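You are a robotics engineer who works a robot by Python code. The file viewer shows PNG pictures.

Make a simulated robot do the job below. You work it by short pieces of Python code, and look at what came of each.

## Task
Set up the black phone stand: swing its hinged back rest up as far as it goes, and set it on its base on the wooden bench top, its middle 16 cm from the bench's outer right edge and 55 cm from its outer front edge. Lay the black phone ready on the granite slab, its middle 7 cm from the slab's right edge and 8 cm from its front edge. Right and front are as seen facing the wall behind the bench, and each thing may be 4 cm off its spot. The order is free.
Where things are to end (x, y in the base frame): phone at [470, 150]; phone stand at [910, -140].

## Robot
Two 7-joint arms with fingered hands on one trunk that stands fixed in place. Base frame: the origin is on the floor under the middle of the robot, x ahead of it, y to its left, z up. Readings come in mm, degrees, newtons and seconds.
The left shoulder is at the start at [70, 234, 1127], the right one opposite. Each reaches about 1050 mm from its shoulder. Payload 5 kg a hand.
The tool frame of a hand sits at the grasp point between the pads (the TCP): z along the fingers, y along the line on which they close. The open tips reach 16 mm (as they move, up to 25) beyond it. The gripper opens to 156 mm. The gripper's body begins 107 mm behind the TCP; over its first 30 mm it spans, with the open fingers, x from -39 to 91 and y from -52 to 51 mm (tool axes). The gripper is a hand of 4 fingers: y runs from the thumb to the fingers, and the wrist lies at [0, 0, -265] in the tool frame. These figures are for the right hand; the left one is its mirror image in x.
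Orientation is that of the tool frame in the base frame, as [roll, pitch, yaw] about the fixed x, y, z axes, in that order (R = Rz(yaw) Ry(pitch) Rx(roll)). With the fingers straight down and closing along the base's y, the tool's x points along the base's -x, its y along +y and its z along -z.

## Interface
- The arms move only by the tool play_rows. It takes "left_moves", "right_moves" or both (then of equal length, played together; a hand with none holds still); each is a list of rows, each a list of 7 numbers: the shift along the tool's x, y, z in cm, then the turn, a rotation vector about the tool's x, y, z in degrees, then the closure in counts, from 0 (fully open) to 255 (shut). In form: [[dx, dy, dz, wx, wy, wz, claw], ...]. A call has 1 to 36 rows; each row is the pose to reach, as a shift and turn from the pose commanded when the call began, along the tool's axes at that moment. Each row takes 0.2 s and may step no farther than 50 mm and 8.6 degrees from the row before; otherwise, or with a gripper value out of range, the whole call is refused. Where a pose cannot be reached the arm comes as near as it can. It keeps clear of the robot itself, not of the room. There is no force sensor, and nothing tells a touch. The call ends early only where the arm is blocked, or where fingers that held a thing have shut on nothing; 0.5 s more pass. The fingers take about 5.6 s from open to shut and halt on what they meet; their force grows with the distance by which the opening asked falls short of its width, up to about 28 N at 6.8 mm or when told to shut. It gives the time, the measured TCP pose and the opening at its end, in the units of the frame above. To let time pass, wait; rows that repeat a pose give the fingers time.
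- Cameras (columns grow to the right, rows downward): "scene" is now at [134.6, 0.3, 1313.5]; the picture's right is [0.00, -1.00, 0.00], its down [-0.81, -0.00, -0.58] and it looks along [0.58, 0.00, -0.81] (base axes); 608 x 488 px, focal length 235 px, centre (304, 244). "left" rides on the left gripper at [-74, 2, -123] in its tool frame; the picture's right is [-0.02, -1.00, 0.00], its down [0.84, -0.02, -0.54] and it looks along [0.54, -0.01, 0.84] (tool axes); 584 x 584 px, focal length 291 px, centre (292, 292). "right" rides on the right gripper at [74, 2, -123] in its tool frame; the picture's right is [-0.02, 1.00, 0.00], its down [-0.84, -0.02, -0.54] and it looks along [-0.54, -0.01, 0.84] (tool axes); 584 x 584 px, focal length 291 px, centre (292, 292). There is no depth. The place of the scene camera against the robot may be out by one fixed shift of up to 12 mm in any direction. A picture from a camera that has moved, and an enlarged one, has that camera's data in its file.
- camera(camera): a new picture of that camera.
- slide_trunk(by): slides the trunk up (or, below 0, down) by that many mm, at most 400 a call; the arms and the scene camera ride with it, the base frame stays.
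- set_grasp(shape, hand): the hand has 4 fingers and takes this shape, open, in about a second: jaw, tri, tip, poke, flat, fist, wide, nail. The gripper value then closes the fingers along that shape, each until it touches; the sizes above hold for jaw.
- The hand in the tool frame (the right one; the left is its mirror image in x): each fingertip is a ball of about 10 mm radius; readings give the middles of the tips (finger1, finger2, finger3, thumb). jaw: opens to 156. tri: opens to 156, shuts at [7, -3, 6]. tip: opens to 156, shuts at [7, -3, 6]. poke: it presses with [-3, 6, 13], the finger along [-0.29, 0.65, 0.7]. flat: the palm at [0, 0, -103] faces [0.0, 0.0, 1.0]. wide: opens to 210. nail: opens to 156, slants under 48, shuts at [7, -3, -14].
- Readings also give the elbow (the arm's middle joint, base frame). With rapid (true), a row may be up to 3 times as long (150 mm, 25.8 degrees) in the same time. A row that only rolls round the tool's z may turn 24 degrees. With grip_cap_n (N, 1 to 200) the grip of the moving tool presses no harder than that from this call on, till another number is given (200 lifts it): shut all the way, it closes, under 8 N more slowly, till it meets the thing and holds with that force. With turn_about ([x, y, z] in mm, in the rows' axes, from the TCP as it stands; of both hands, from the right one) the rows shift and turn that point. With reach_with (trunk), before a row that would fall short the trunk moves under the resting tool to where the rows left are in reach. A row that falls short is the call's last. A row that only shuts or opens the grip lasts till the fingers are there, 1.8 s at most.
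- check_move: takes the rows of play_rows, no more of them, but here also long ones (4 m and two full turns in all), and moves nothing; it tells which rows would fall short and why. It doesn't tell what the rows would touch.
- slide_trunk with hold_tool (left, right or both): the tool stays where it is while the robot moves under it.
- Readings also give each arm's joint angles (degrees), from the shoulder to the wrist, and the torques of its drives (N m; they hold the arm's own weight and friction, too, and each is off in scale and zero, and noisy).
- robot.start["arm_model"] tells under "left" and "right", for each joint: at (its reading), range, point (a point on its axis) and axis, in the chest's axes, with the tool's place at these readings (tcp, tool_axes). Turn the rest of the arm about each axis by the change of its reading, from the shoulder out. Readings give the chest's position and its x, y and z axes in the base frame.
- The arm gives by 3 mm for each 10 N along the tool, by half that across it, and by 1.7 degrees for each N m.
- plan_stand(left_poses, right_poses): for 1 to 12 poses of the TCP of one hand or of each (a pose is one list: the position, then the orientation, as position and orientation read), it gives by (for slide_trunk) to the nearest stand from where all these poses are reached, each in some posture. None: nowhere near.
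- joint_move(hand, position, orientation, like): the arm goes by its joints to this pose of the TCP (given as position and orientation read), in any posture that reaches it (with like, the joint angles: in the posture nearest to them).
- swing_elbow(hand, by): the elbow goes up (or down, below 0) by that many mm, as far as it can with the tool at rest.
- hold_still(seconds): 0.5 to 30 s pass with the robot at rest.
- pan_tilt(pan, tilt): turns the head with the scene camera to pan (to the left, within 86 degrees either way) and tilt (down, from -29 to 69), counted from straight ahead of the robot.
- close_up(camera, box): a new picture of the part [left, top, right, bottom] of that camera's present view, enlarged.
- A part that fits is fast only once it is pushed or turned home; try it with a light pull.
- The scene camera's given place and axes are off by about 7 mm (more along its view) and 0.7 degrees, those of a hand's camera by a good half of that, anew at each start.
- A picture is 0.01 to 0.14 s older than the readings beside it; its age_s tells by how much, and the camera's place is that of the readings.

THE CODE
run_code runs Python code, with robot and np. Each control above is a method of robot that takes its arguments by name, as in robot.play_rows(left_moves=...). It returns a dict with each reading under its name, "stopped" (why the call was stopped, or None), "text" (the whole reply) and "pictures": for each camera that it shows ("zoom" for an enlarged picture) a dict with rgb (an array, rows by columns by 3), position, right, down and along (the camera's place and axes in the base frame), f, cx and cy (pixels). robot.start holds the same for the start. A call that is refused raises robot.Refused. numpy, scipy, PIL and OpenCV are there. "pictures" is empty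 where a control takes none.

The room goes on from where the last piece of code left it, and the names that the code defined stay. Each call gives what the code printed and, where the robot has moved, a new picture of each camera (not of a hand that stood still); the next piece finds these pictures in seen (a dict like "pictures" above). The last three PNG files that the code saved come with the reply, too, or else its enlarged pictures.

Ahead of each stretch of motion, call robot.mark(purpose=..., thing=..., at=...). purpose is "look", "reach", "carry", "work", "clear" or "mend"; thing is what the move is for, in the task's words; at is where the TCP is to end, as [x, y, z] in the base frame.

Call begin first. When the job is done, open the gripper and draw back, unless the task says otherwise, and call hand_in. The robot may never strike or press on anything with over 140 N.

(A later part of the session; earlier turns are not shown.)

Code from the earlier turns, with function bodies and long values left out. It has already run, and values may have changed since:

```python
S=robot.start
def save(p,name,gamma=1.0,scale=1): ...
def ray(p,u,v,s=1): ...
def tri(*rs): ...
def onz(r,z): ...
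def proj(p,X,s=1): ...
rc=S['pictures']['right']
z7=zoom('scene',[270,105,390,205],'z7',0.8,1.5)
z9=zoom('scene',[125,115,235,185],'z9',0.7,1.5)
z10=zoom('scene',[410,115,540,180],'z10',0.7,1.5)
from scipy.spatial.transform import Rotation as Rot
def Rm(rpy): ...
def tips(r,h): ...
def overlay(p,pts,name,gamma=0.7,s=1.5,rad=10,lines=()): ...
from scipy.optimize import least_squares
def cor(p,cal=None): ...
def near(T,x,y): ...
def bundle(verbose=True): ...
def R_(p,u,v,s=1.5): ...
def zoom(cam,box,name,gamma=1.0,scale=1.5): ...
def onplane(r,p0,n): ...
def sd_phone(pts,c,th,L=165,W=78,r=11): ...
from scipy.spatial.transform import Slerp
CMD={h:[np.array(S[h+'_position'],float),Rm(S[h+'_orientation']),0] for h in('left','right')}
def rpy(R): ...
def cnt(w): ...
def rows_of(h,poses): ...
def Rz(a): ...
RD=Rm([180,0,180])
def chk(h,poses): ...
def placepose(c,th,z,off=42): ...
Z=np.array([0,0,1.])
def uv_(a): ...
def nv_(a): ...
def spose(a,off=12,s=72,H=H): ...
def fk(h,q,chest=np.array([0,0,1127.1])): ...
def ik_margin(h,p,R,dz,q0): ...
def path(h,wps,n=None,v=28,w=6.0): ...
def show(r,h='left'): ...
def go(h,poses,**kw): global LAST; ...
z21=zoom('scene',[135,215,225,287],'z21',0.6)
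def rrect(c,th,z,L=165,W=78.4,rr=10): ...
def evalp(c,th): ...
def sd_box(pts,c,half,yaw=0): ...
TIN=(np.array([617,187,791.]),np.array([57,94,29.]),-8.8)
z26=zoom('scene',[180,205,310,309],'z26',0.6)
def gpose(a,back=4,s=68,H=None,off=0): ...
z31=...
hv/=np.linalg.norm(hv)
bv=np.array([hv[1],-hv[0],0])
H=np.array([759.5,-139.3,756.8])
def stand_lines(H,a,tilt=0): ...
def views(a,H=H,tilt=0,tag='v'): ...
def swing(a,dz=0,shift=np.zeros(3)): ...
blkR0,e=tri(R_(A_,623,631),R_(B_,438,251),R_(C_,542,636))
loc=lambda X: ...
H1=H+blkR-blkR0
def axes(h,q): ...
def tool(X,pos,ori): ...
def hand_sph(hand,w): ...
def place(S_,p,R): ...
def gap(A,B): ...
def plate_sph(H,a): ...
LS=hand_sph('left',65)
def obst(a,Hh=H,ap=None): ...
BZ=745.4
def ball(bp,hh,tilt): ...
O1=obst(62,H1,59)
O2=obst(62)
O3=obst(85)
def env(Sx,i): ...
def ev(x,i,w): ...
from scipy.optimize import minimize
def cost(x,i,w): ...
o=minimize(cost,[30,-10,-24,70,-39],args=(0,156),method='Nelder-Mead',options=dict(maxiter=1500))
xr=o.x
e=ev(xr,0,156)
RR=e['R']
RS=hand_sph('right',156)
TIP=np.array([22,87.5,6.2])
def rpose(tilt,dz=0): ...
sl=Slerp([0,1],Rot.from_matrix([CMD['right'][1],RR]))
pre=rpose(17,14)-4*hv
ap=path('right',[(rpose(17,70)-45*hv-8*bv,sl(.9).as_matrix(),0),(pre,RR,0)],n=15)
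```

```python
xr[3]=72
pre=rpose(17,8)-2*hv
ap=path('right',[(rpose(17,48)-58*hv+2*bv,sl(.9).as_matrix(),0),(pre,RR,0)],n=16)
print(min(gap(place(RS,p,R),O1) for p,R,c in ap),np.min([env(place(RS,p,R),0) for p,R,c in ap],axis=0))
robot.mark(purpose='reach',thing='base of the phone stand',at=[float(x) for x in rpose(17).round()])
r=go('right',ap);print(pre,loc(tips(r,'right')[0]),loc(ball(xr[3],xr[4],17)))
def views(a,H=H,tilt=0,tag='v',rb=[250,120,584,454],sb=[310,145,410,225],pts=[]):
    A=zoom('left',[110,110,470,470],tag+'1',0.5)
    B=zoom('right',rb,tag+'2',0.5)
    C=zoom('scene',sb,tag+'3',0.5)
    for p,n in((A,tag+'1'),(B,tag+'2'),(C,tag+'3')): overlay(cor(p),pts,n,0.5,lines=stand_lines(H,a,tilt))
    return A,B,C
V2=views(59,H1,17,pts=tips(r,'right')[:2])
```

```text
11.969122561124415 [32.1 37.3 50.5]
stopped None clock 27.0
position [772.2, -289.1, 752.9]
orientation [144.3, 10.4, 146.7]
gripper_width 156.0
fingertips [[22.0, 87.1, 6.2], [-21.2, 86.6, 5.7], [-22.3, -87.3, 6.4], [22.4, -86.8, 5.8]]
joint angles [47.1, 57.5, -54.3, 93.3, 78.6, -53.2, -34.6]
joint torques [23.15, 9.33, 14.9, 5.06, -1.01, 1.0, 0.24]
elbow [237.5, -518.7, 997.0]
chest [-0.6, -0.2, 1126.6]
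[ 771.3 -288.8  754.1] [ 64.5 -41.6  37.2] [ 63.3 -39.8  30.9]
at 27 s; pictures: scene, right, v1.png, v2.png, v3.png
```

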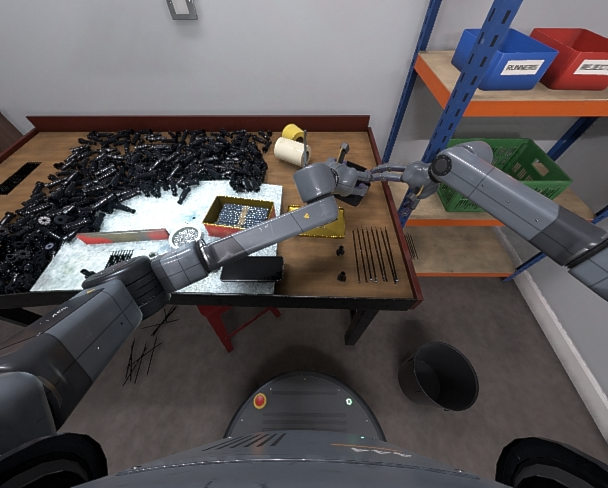

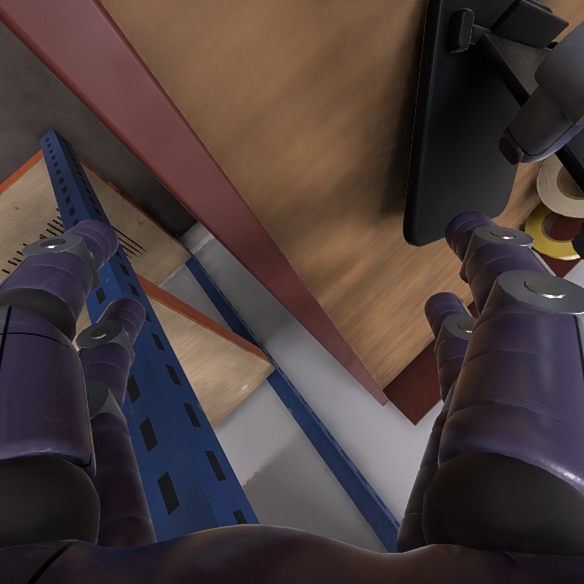

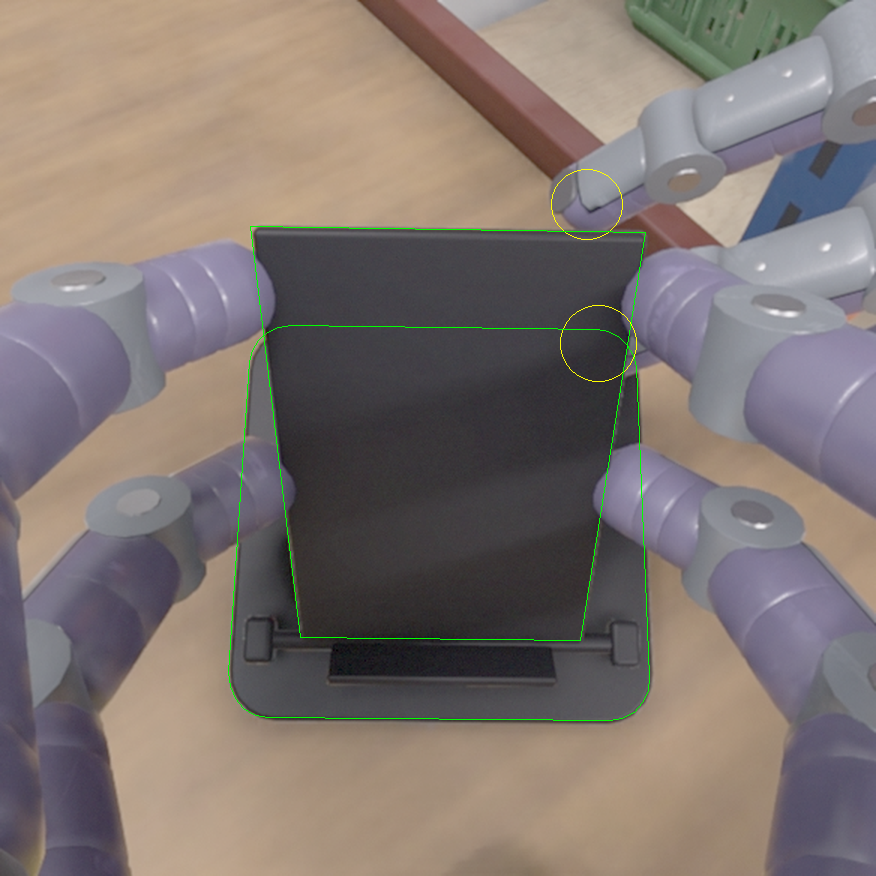

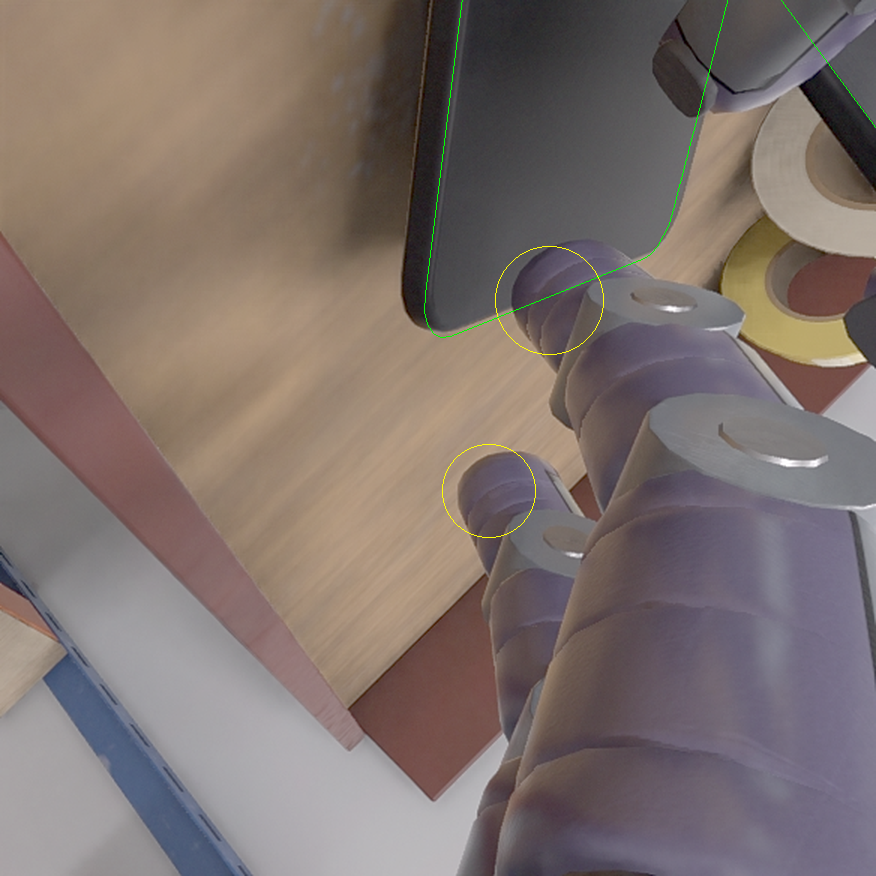

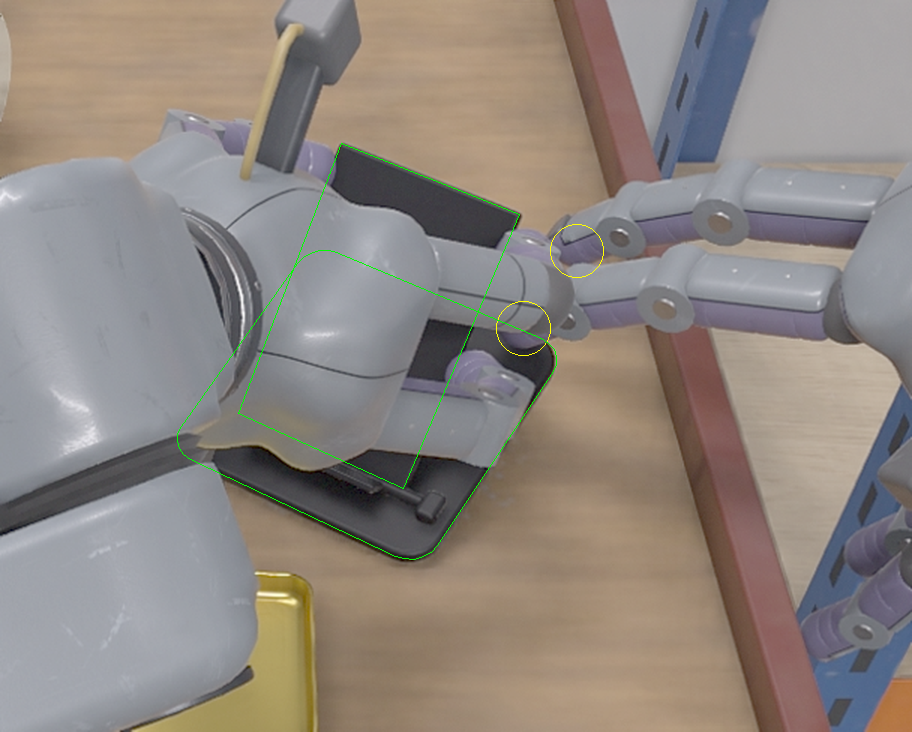

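```python
robot.mark(purpose='work',thing='base of the phone stand',at=[float(x) for x in rpose(0,-2).round()])
r=go('right',[(rpose(t,dz),RR,0) for t,dz in((17,5),(17,0),(14,-1),(11,-1),(8,-1),(5,-1),(2,-1),(0.5,-1.5),(0,-2))])
print(rpose(0,-2),loc(tips(r,'right')[0]),loc(ball(xr[3],xr[4],0)));show(r,'left')
V3=views(61,H,0,rb=[284,0,584,300])
```

```text
stopped None clock 29.2
position [778.7, -292.6, 719.1]
orientation [143.7, 10.3, 146.9]
gripper_width 155.9
fingertips [[22.0, 88.3, 5.4], [-21.2, 86.6, 5.7], [-22.3, -87.3, 6.4], [22.4, -86.8, 5.8]]
joint angles [45.6, 54.8, -54.6, 88.6, 79.0, -50.6, -38.5]
joint torques [22.29, 10.42, 12.8, 4.07, -1.39, 0.41, 0.33]
elbow [242.9, -505.2, 985.3]
chest [-0.3, -0.2, 1126.6]
[ 779.5 -292.2  717.7] [ 71.3 -40.8   5.5] [ 72.  -39.8   4.5]
stopped None clock 29.2
position [780.5, -155.3, 818.0]
orientation [179.7, 61.7, 144.4]
gripper_width 64.9
fingertips [[-22.0, 42.7, 5.6], [22.6, 43.0, 6.3], [22.0, -41.7, 5.6], [-22.2, -41.9, 5.9]]
joint angles [48.1, 19.3, -70.9, 90.1, 11.4, -40.5, 136.0]
joint torques [26.81, -4.66, 11.98, 11.53, -2.03, 1.25, -0.24]
elbow [331.7, 320.0, 905.6]
chest [-0.3, -0.2, 1126.6]
at 29 s; pictures: scene, right, left, v1.png, v2.png, v3.png
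```

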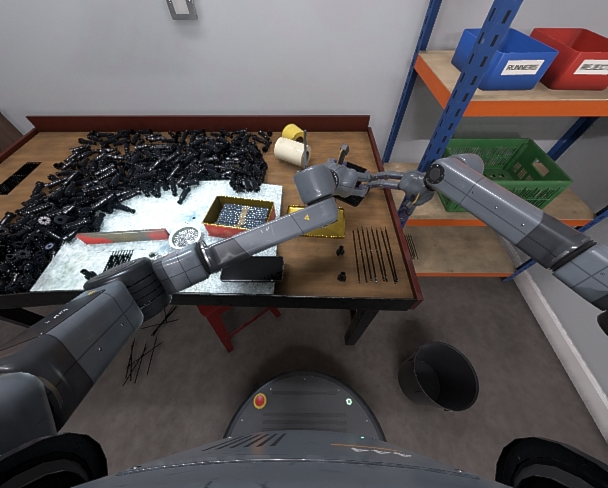

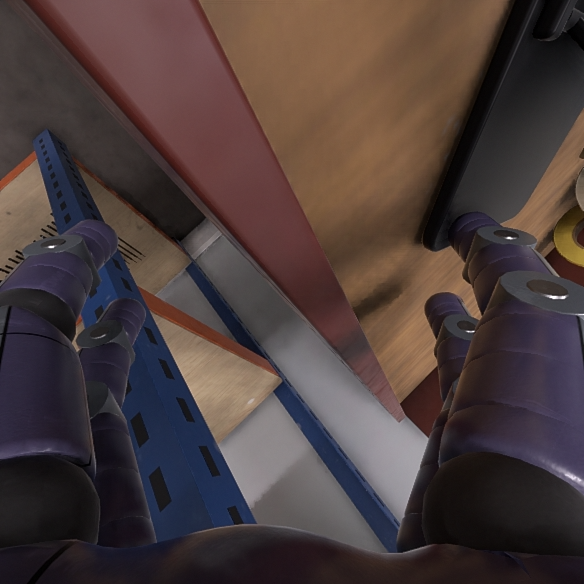

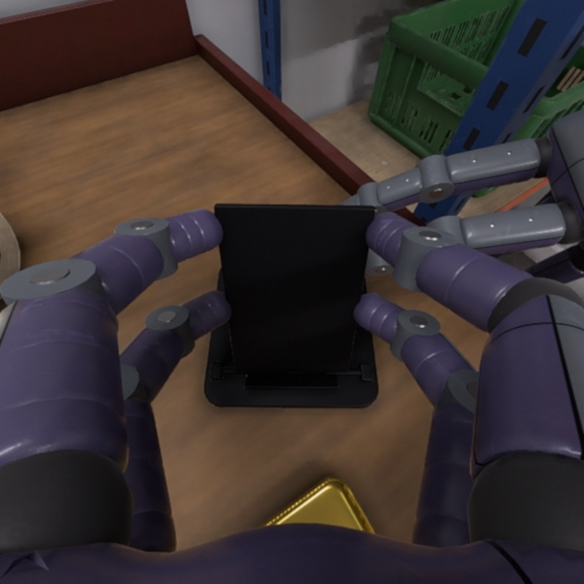

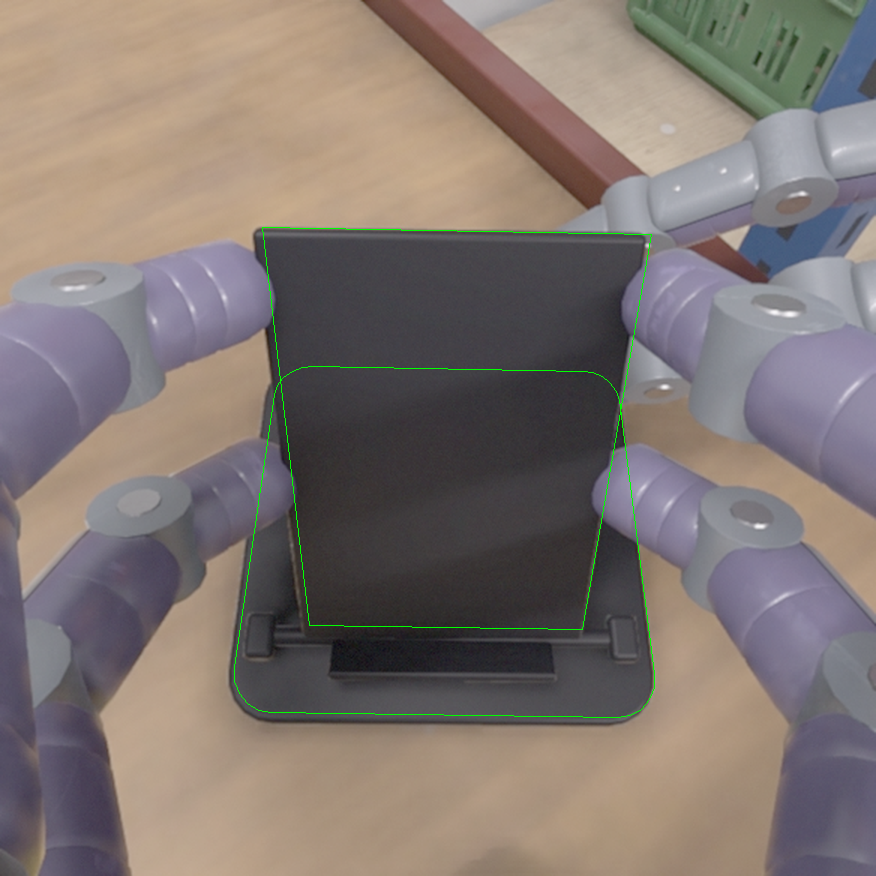

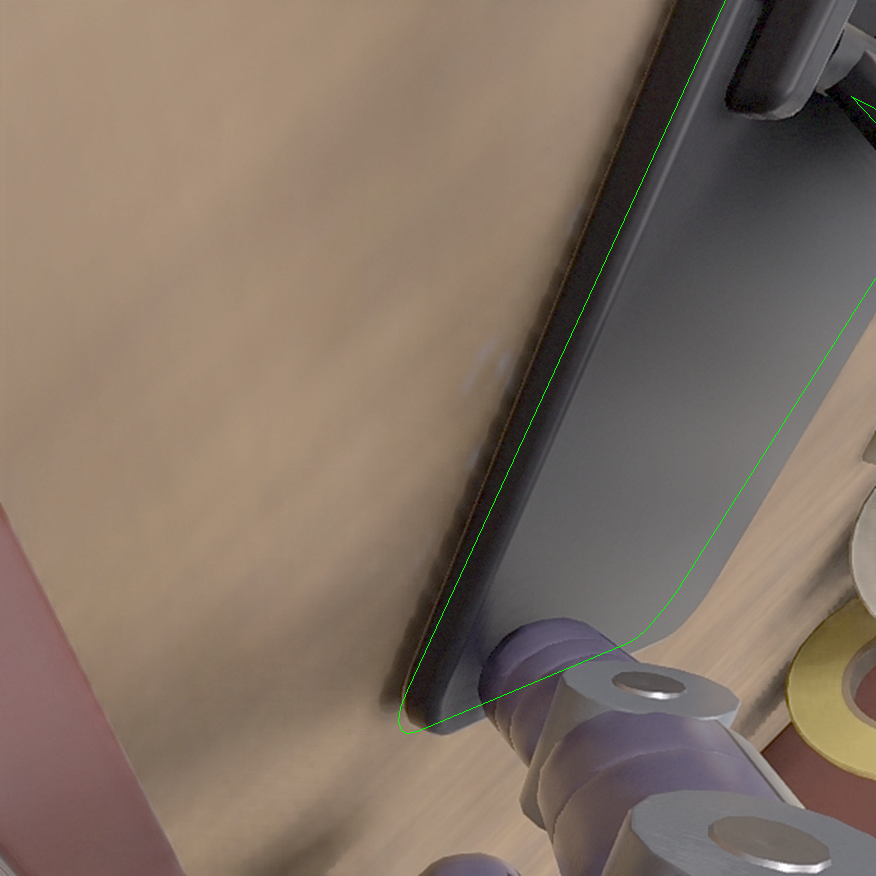

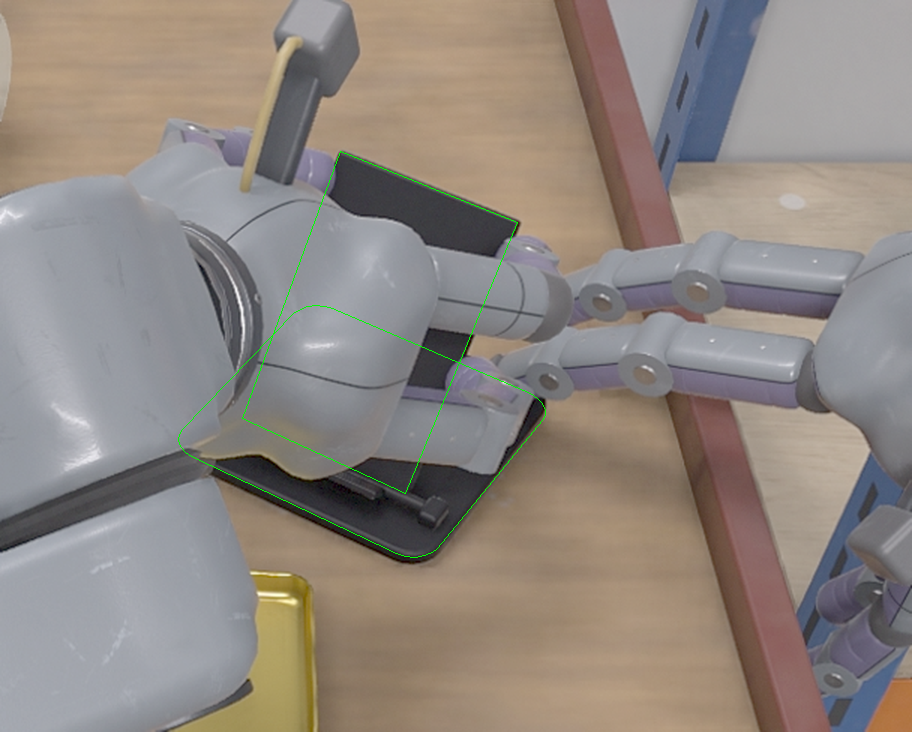

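```python
A,B,C=V3
b3,e=tri(R_(A,623,638),R_(C,433,509));print(loc(b3)-loc(blkR0),e)
H3=H+(b3-blkR0)*[1,1,0]
PL0,RL0=CMD['left'][0].copy(),CMD['left'][1].copy()
def swing2(a):
    Rt=Rot.from_rotvec(-hv*np.radians(a-62)).as_matrix();c=H3+[0,0,2.5]
    return c+Rt@(PL0-c),Rt@RL0,166
robot.mark(purpose='work',thing='back rest of the phone stand',at=[float(x) for x in swing2(72)[0].round()])
def go2(L,Rr,**kw):
    global LAST
    r=robot.play_rows(left_moves=rows_of('left',L),right_moves=rows_of('right',Rr),**kw);LAST=r
    for h,ps in(('left',L),('right',Rr)):
        if r['stopped'] is None: CMD[h]=[np.array(ps[-1][0],float),ps[-1][1],round(ps[-1][2])]
        else: print(r['text']);CMD[h]=[np.array(r[h+'_position']),Rm(r[h+'_orientation']),round(ps[-1][2])]
        show(r,h)
    return r
r=go2([swing2(a) for a in(62.5,64,66,68,69.5,70)],[(rpose(0,dz),RR,0) for dz in(-4,-5.5,-5.5,-5.5,-5.5,-5.5)])
print(loc(tips(r,'right')[0]),swing2(70)[0])
V4=views(67.3,H3,0,rb=[384,0,584,280])
```

```text
[-1.9  0.4  1.1] [0.8, 0.8]
stopped None clock 30.7
position [774.9, -149.7, 819.5]
orientation [180.0, 69.4, 144.5]
gripper_width 65.0
fingertips [[-22.0, 42.7, 5.6], [22.6, 43.0, 6.3], [22.0, -41.7, 5.6], [-22.2, -41.9, 5.9]]
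joint angles [40.7, 19.8, -66.8, 90.5, -2.1, -32.9, 140.8]
joint torques [27.35, -5.34, 12.64, 13.72, -2.32, 1.5, -0.15]
elbow [305.0, 324.2, 881.5]
chest [-0.2, -0.3, 1126.6]
stopped None clock 30.7
position [779.1, -291.4, 714.9]
orientation [143.5, 10.4, 146.8]
gripper_width 155.9
fingertips [[21.7, 88.1, 7.4], [-21.2, 86.6, 5.7], [-22.3, -87.3, 6.4], [22.4, -86.8, 5.8]]
joint angles [45.4, 54.6, -54.7, 88.3, 79.0, -50.3, -38.6]
joint torques [22.48, 9.81, 12.18, 4.19, -1.39, 0.35, 0.29]
elbow [244.4, -506.5, 983.4]
chest [-0.2, -0.3, 1126.6]
[ 71.5 -38.6  -0.1] [ 774.6 -148.8  823.8]
at 31 s; pictures: scene, right, left, v1.png, v2.png, v3.png
```

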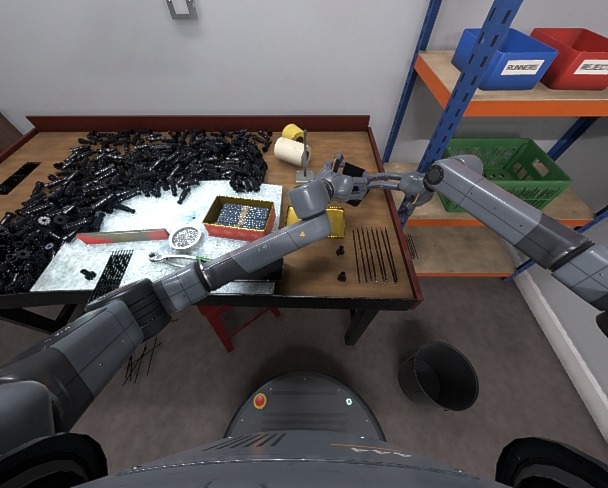

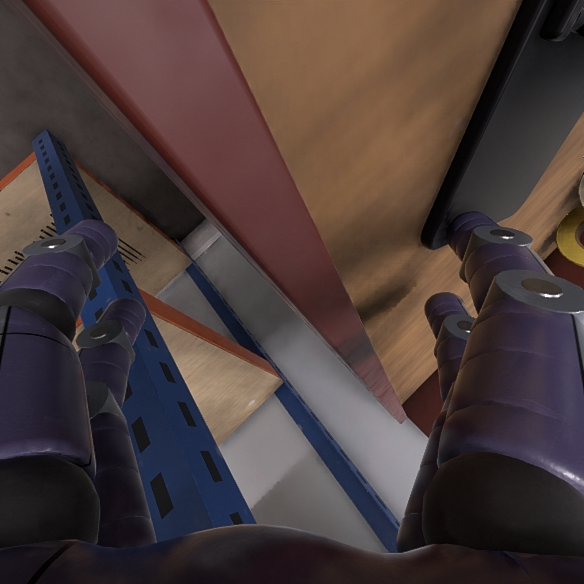

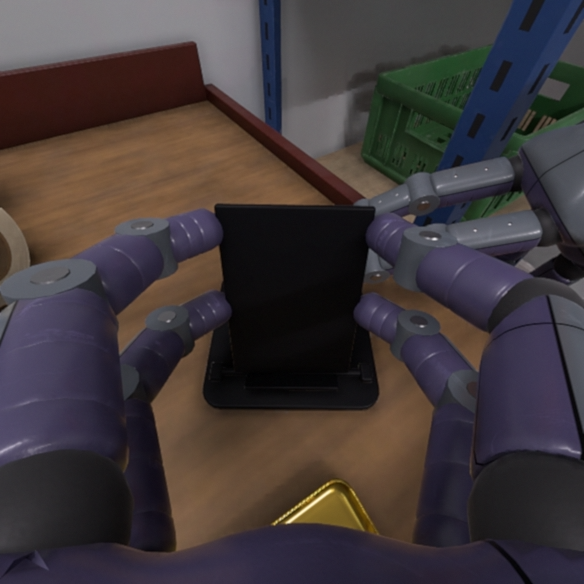

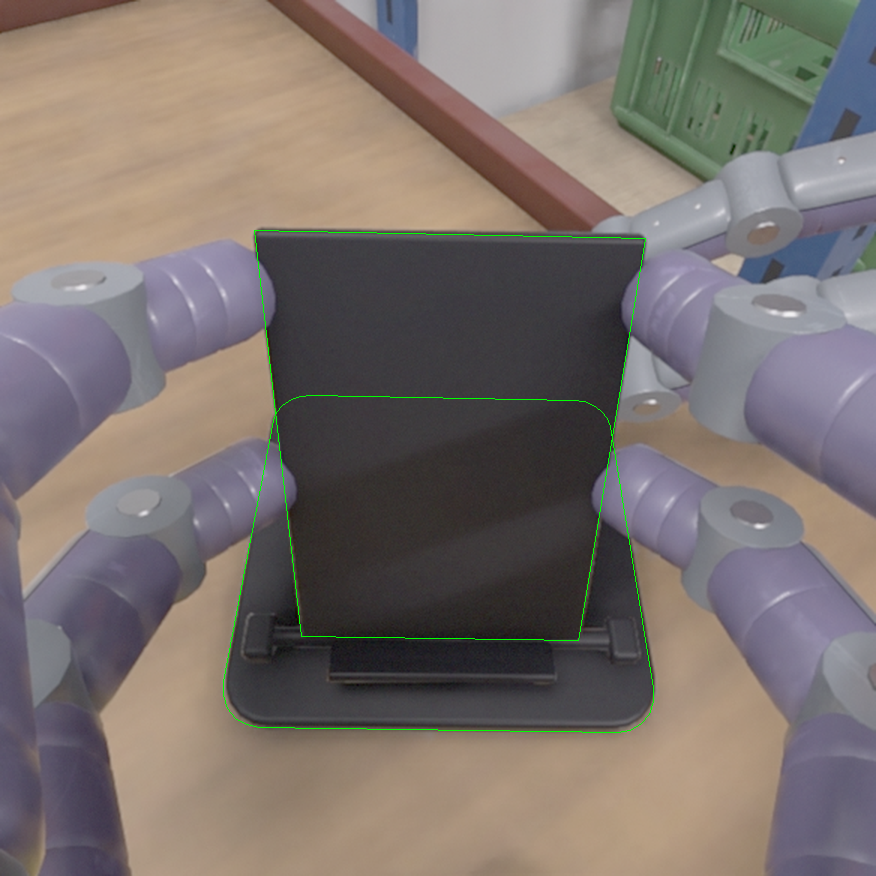

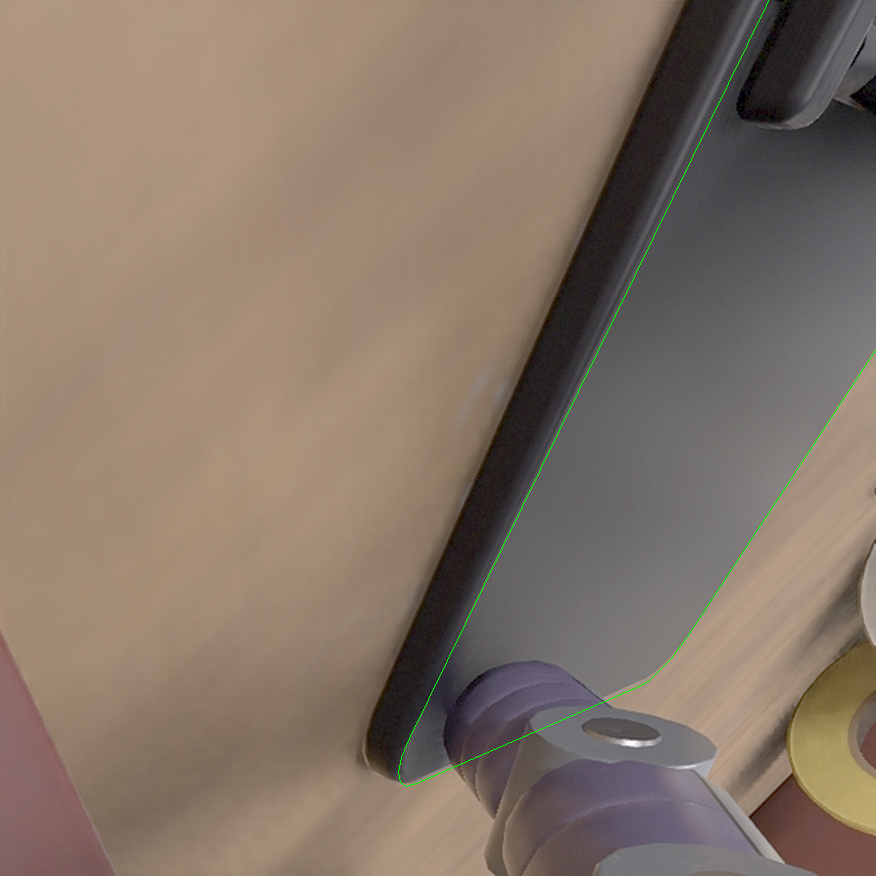

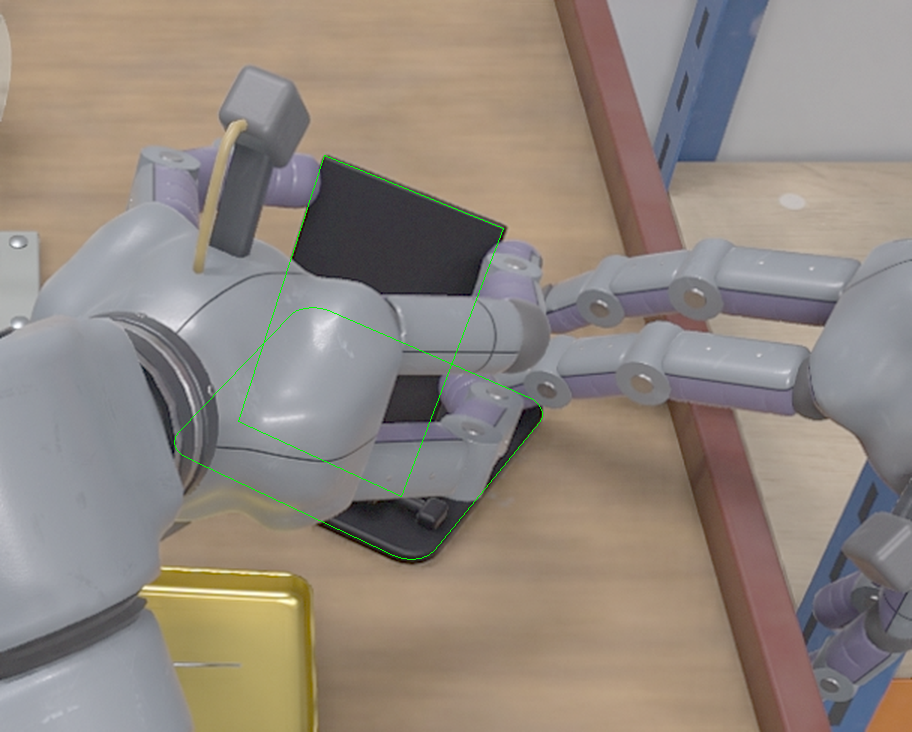

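```python
def capfit(p,q,uv,ends):
    P_,R_2,pts=fk('left',q);ax=axes('left',q)[5]
    X,e=tri((pts[5],ax),R_(p,*uv));off=(X-pts[5])@ax
    c=pts[5]+off*ax
    print('off',round(off,1),e,'rad',[round(np.linalg.norm(onplane(R_(p,*u),c,ax)-c),1) for u in ends])
capfit(z26,[55.7,65.6,-67.2,138.2,74.3,-94.3,69.5],(139,125),[(8,125),(266,128),(140,40),(140,206)])
capfit(z31,[60.3,16.8,-71.2,90.6,38.6,-62.9,125.0],(412,403),[(316,455),(505,335),(110,555),(0,600)])
print(robot.check_move(left_moves=rows_of('left',[swing2(a) for a in(74,78,82)]))['text'])
def ik_near(h,p,R,q0):
    f=lambda q:np.r_[(fk(h,q)[0]-p),5*Rot.from_matrix(fk(h,q)[1]@R.T).as_rotvec(degrees=True),0.01*(q-q0)]
    return least_squares(f,q0).x
q=np.array(LAST['left_joint angles'],float)
for a in(70,74,78,82,86,90):
    q=ik_near('left',*swing2(a)[:2],q);pts=fk('left',q)[2];print(a,q,'elbow',pts[3],'wrist',pts[5],np.round(axes('left',q)[5],2).tolist())
q=np.array(LAST['left_joint angles'],float);pts=fk('left',q)[2];ax=axes('left',q)
zz=zoom('scene',[90,150,370,374],'zz',0.7)
overlay(cor(zz),[pts[5],pts[5]+ax[5]*80,pts[4],pts[3]],'zz',rad=40)
```

```text
off 100.8 [0.2, 0.2] rad [np.float64(23.9), np.float64(24.2), np.float64(23.0), np.float64(24.3)]
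off 100.7 [0.6, 0.6] rad [np.float64(22.7), np.float64(26.4), np.float64(74.3), np.float64(101.3)]
every row is in reach
left fingertips at the last pose, as now bent (base frame): [[795.0, -112.0, 846.0], [790.0, -108.0, 802.0], [741.0, -177.0, 802.0], [746.0, -181.0, 846.0]]
70 [ 40.5  20.  -66.5  90.6  -2.5 -32.3 140.9] elbow [300.8 325.5 876.6] wrist [571.9  -4.8 914.4] [-0.58, -0.36, -0.73]
74 [ 35.8  19.2 -63.   90.  -10.1 -28.  142.9] elbow [281.9 321.5 859.1] wrist [563.6   1.1 898. ] [-0.53, -0.36, -0.77]
78 [ 30.7  17.4 -58.5  89.  -17.9 -23.1 144.3] elbow [259.9 312.2 840.4] wrist [556.2   6.4 881. ] [-0.48, -0.38, -0.79]
82 [ 24.9  14.3 -52.7  87.6 -25.7 -17.4 144.5] elbow [234.  295.4 820.9] wrist [549.7  11.  863.4] [-0.43, -0.41, -0.81]
86 [ 18.9   9.7 -45.9  86.  -32.4 -10.8 142.6] elbow [204.8 269.5 803.1] wrist [544.3  14.8 845.3] [-0.4, -0.46, -0.79]
90 [ 13.4   3.9 -38.9  84.3 -36.8  -3.6 138.1] elbow [176.3 237.1 790.7] wrist [540.   17.9 826.7] [-0.39, -0.54, -0.74]
at 31 s; pictures: scene, zz.png
```

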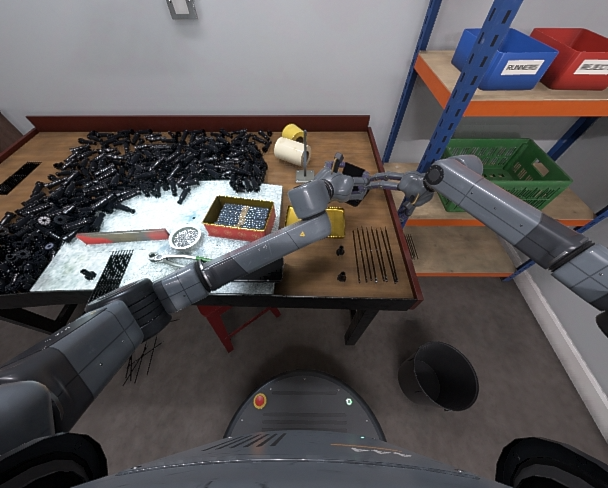

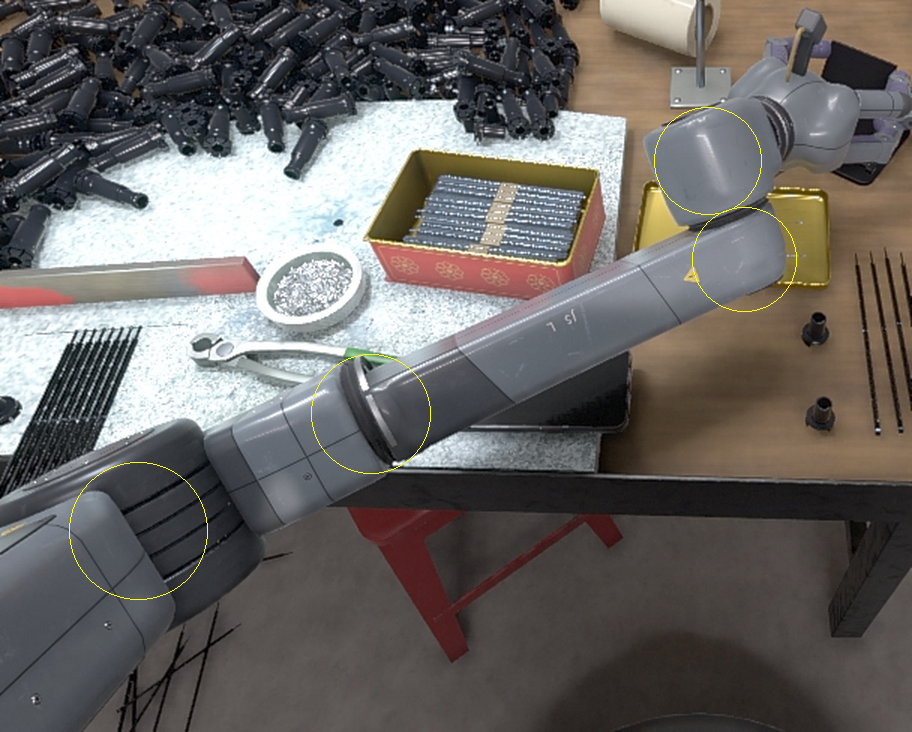

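```python
OB=dict(tin=TIN,phone=(np.array([464,137,768.]),np.array([39,83,5.]),0),slab=(np.array([596,430,750.]),np.array([206,350,12.6]),0),
bench=(np.array([790,300,BZ-50]),np.array([405,597,50.]),0),frail=(np.array([388,300,740.]),np.array([8,597,22.6]),0),lid=(np.array([643,-35,752.]),np.array([58,94,8.]),0),
bob=(np.array([486,-103,761.]),np.array([56,14,16.]),0),post=(np.array([874,0,835.]),np.array([6,6,92.]),0),roll=(np.array([985,50,790.]),np.array([60,75,45.]),0))
def arm_sph(q):
    pts=fk('left',q)[2];ax=axes('left',q)
    s=[[*(pts[4]+(pts[5]+75*ax[5]-pts[4])*t),41] for t in np.linspace(0,1,14)]
    s+=[[*(pts[3]+(pts[4]-pts[3])*t),62-15*t] for t in np.linspace(0,1,5)]+[[*pts[5],55]]
    return np.array(s)-[0,0,4,0]
def clear(Sx): return {k:round(float((sd_box(Sx[:,:3],*v)-Sx[:,3]).min())) for k,v in OB.items()}
q=np.array(LAST['left_joint angles'],float)
for a in(70,74,76,78,80,82,86):
    q=ik_near('left',*swing2(a)[:2],q);print(a,clear(arm_sph(q)))
def ik_elb(p,R,q0,ez):
    f=lambda q:np.r_[(fk('left',q)[0]-p),5*Rot.from_matrix(fk('left',q)[1]@R.T).as_rotvec(degrees=True),0.2*(fk('left',q)[2][3][2]-ez)]
    return least_squares(f,q0).x
for ez in(940,1000,1060):
    q=np.array(LAST['left_joint angles'],float)
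    for a in(70,78,82,86):
        q=ik_elb(*swing2(a)[:2],q,ez);print(ez,a,q,clear(arm_sph(q)))
```

```text
70 {'tin': 47, 'phone': 40, 'slab': 43, 'bench': 60, 'frail': 43, 'lid': 70, 'bob': 56, 'post': 241, 'roll': 306}
74 {'tin': 48, 'phone': 21, 'slab': 26, 'bench': 42, 'frail': 25, 'lid': 57, 'bob': 46, 'post': 249, 'roll': 311}
76 {'tin': 49, 'phone': 11, 'slab': 19, 'bench': 34, 'frail': 16, 'lid': 51, 'bob': 41, 'post': 253, 'roll': 314}
78 {'tin': 52, 'phone': 1, 'slab': 11, 'bench': 28, 'frail': 10, 'lid': 45, 'bob': 37, 'post': 257, 'roll': 316}
80 {'tin': 49, 'phone': -8, 'slab': 1, 'bench': 18, 'frail': 1, 'lid': 40, 'bob': 34, 'post': 260, 'roll': 319}
82 {'tin': 43, 'phone': -18, 'slab': -8, 'bench': 9, 'frail': -9, 'lid': 36, 'bob': 32, 'post': 263, 'roll': 321}
86 {'tin': 35, 'phone': -35, 'slab': -26, 'bench': -9, 'frail': -27, 'lid': 32, 'bob': 29, 'post': 269, 'roll': 326}
940 70 [ 54.9  25.7 -84.   89.6  -8.1 -30.4 164.2] {'tin': 24, 'phone': 42, 'slab': 55, 'bench': 56, 'frail': 90, 'lid': 53, 'bob': 64, 'post': 241, 'roll': 306}
940 78 [ 54.7  27.6 -87.   86.5 -33.9 -26.1 189.2] {'tin': -8, 'phone': 11, 'slab': 16, 'bench': 18, 'frail': 76, 'lid': 15, 'bob': 77, 'post': 257, 'roll': 316}
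940 82 [ 54.6  28.2 -87.9  84.6 -47.4 -26.  202.4] {'tin': -20, 'phone': 4, 'slab': 0, 'bench': 4, 'frail': 72, 'lid': 0, 'bob': 75, 'post': 263, 'roll': 321}
940 86 [ 54.6  28.4 -88.7  82.7 -59.5 -27.3 214.3] {'tin': -27, 'phone': 0, 'slab': -14, 'bench': -7, 'frail': 69, 'lid': -13, 'bob': 67, 'post': 265, 'roll': 319}
1000 70 [ 68.1  26.9 -99.6  88.7 -13.1 -29.7 183.8] {'tin': 15, 'phone': 48, 'slab': 56, 'bench': 54, 'frail': 124, 'lid': 45, 'bob': 80, 'post': 241, 'roll': 306}
1000 78 [  68.3   28.  -102.9   86.1  -36.8  -29.7  206.7] {'tin': -19, 'phone': 30, 'slab': 21, 'bench': 25, 'frail': 115, 'lid': 14, 'bob': 84, 'post': 257, 'roll': 316}
1000 82 [  68.4   28.1 -104.4   84.6  -46.8  -31.7  216.6] {'tin': -30, 'phone': 26, 'slab': 5, 'bench': 13, 'frail': 111, 'lid': 2, 'bob': 75, 'post': 262, 'roll': 315}
1000 86 [  68.6   27.9 -106.2   83.1  -55.1  -34.7  224.9] {'tin': -37, 'phone': 21, 'slab': -9, 'bench': 2, 'frail': 108, 'lid': -10, 'bob': 67, 'post': 260, 'roll': 312}
1060 70 [  80.6   25.1 -114.3   88.   -17.7  -29.8  202.3] {'tin': 17, 'phone': 59, 'slab': 54, 'bench': 59, 'frail': 148, 'lid': 46, 'bob': 101, 'post': 241, 'roll': 306}
1060 78 [  80.9   25.2 -118.1   86.   -37.1  -33.8  221.4] {'tin': -11, 'phone': 46, 'slab': 24, 'bench': 36, 'frail': 141, 'lid': 22, 'bob': 84, 'post': 255, 'roll': 309}
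1060 82 [  81.1   24.8 -120.2   84.9  -44.2  -37.4  228.8] {'tin': -23, 'phone': 42, 'slab': 11, 'bench': 24, 'frail': 127, 'lid': 10, 'bob': 75, 'post': 255, 'roll': 307}
1060 86 [  81.4   23.9 -122.6   83.7  -49.5  -41.7  234.8] {'tin': -35, 'phone': 34, 'slab': -3, 'bench': 12, 'frail': 113, 'lid': -1, 'bob': 67, 'post': 256, 'roll': 307}
at 31 s; pictures: none, as the robot has not moved
```

```python
robot.mark(purpose='work',thing='back rest of the phone stand',at=[float(x) for x in swing2(75)[0].round()])
r=go('left',[swing2(a) for a in(70.7,72,73.5,74.6,75)]);show(r,'right');print(swing2(75)[0],clear(arm_sph(r['left_joint angles'])))
V5=views(72.3,H3,0,rb=[384,0,584,280])
```

```text
stopped None clock 31.9
position [769.8, -147.2, 822.1]
orientation [179.5, 74.5, 144.3]
gripper_width 65.0
fingertips [[-22.0, 42.7, 5.6], [22.6, 43.0, 6.3], [22.0, -41.7, 5.6], [-22.2, -41.9, 5.9]]
joint angles [35.1, 18.9, -62.7, 89.9, -11.5, -27.6, 143.3]
joint torques [26.26, -6.16, 11.74, 15.62, -2.29, 1.53, -0.19]
elbow [276.2, 320.7, 855.6]
chest [-0.1, -0.3, 1126.6]
stopped None clock 31.9
position [779.3, -291.3, 715.0]
orientation [143.5, 10.4, 146.8]
gripper_width 155.3
fingertips [[21.6, 87.0, 6.7], [-21.2, 86.6, 5.7], [-22.3, -87.3, 6.4], [22.4, -86.8, 5.8]]
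joint angles [45.4, 54.6, -54.7, 88.3, 78.9, -50.3, -38.5]
joint torques [21.51, 10.03, 12.6, 4.24, -1.23, 0.24, 0.33]
elbow [243.0, -506.9, 982.0]
chest [-0.1, -0.3, 1126.6]
[ 770.  -145.5  825.3] {'tin': 50, 'phone': 17, 'slab': 24, 'bench': 39, 'frail': 21, 'lid': 55, 'bob': 42, 'post': 252, 'roll': 313}
at 32 s; pictures: scene, left, v1.png, v2.png, v3.png
```

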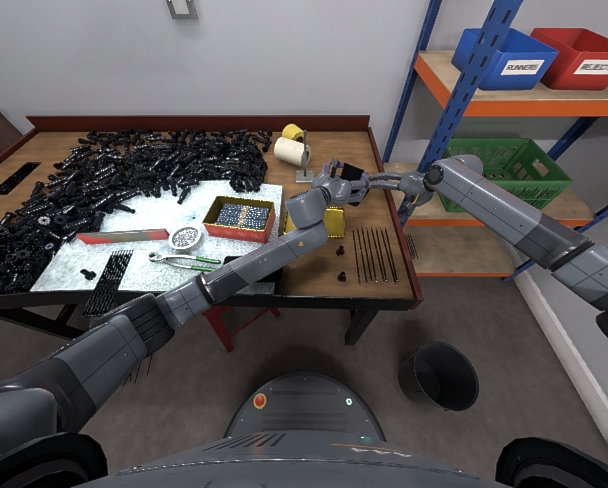

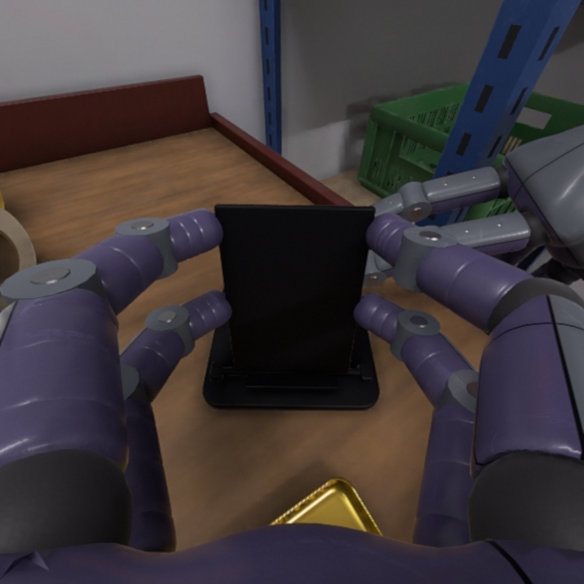

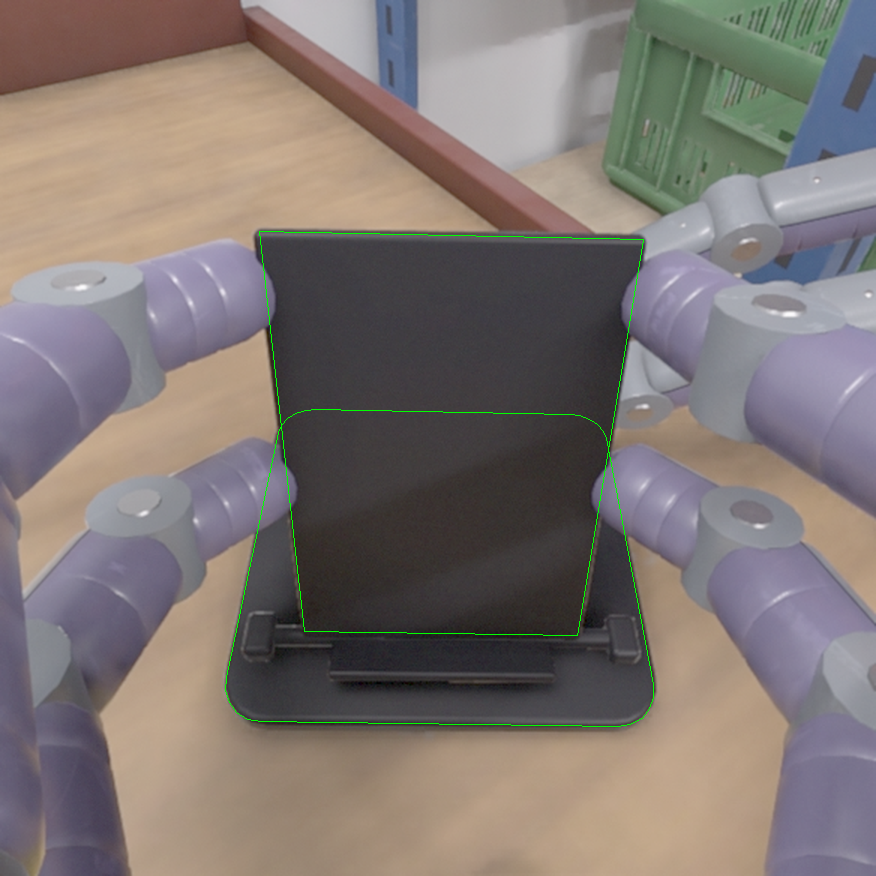

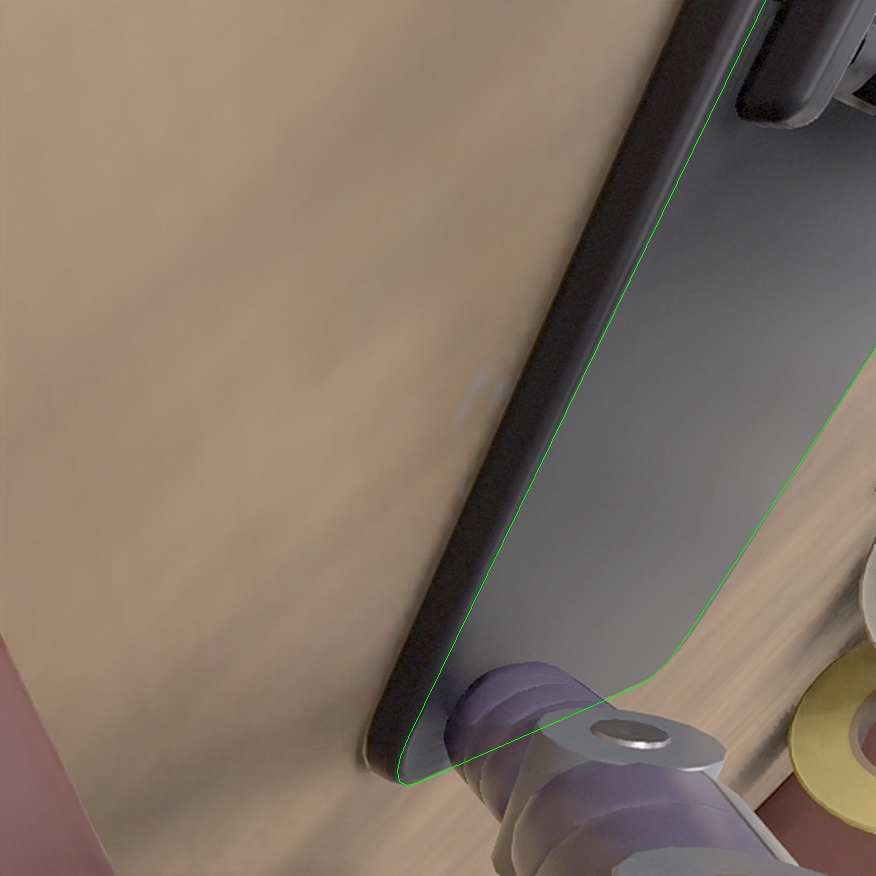

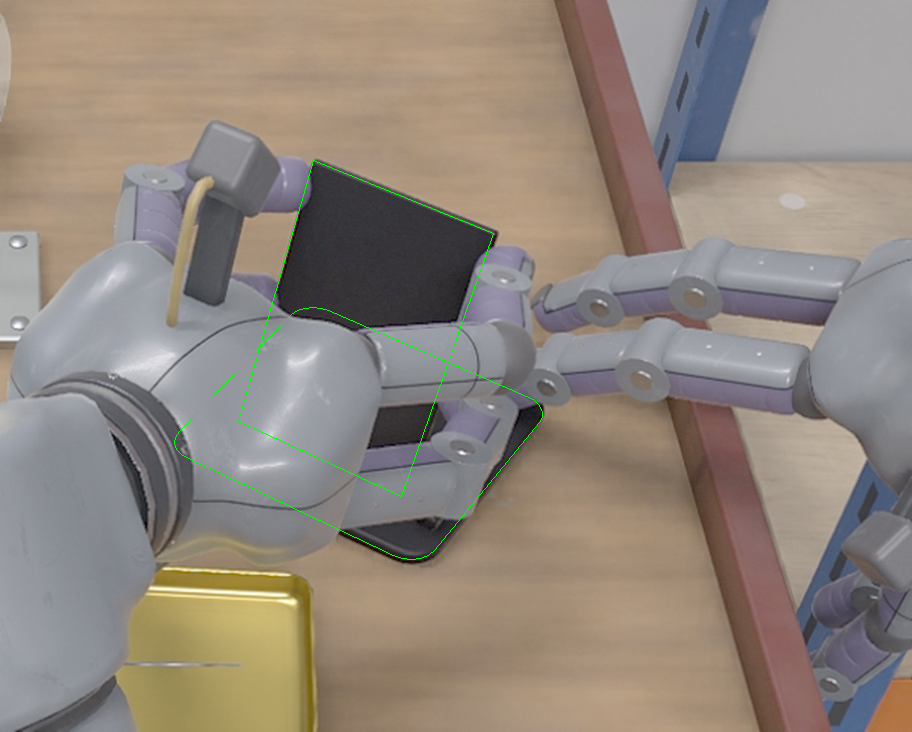

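```python
def hs(phi):
    f=np.radians(phi);return (85.5*(1-np.cos(f))+11.4*np.sin(f))*bv+(85.5*np.sin(f)-11.4*(1-np.cos(f)))*Z
def swing3(a,phi):
    p,R,c=swing2(a);return p+hs(phi),R,c
robot.mark(purpose='work',thing='back rest of the phone stand',at=[float(x) for x in swing3(75.5,6)[0].round()])
r=go('left',[swing3(75+0.5*t,6*t) for t in(.12,.37,.63,.88,1)]);show(r,'right');print(swing3(75.5,6)[0],clear(arm_sph(r['left_joint angles'])))
V6=views(73.2,H3+hs(6),-6,rb=[384,0,584,280])
```

```text
stopped None clock 34.2
position [769.8, -146.4, 832.5]
orientation [179.9, 75.3, 144.7]
gripper_width 65.0
fingertips [[-22.0, 42.7, 5.6], [22.6, 43.0, 6.3], [22.0, -41.7, 5.6], [-22.2, -41.9, 5.9]]
joint angles [35.3, 19.1, -62.6, 90.2, -12.6, -27.3, 144.6]
joint torques [29.32, -7.1, 13.49, 16.72, -2.62, 2.12, -0.17]
elbow [281.0, 321.7, 854.9]
chest [1.3, -0.7, 1126.3]
stopped None clock 34.2
position [781.1, -292.1, 715.8]
orientation [143.4, 10.2, 146.6]
gripper_width 155.6
fingertips [[22.1, 88.0, 6.4], [-21.2, 86.6, 5.7], [-22.3, -87.3, 6.4], [22.4, -86.8, 5.8]]
joint angles [45.3, 54.6, -54.6, 88.2, 79.0, -50.2, -38.5]
joint torques [20.79, 9.44, 12.1, 4.04, -1.22, -0.03, 0.25]
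elbow [243.0, -506.9, 982.0]
chest [1.3, -0.7, 1126.3]
[ 770.9 -146.1  834.3] {'tin': 49, 'phone': 19, 'slab': 25, 'bench': 41, 'frail': 23, 'lid': 57, 'bob': 45, 'post': 253, 'roll': 314}
at 34 s; pictures: scene, left, v1.png, v2.png, v3.png
```

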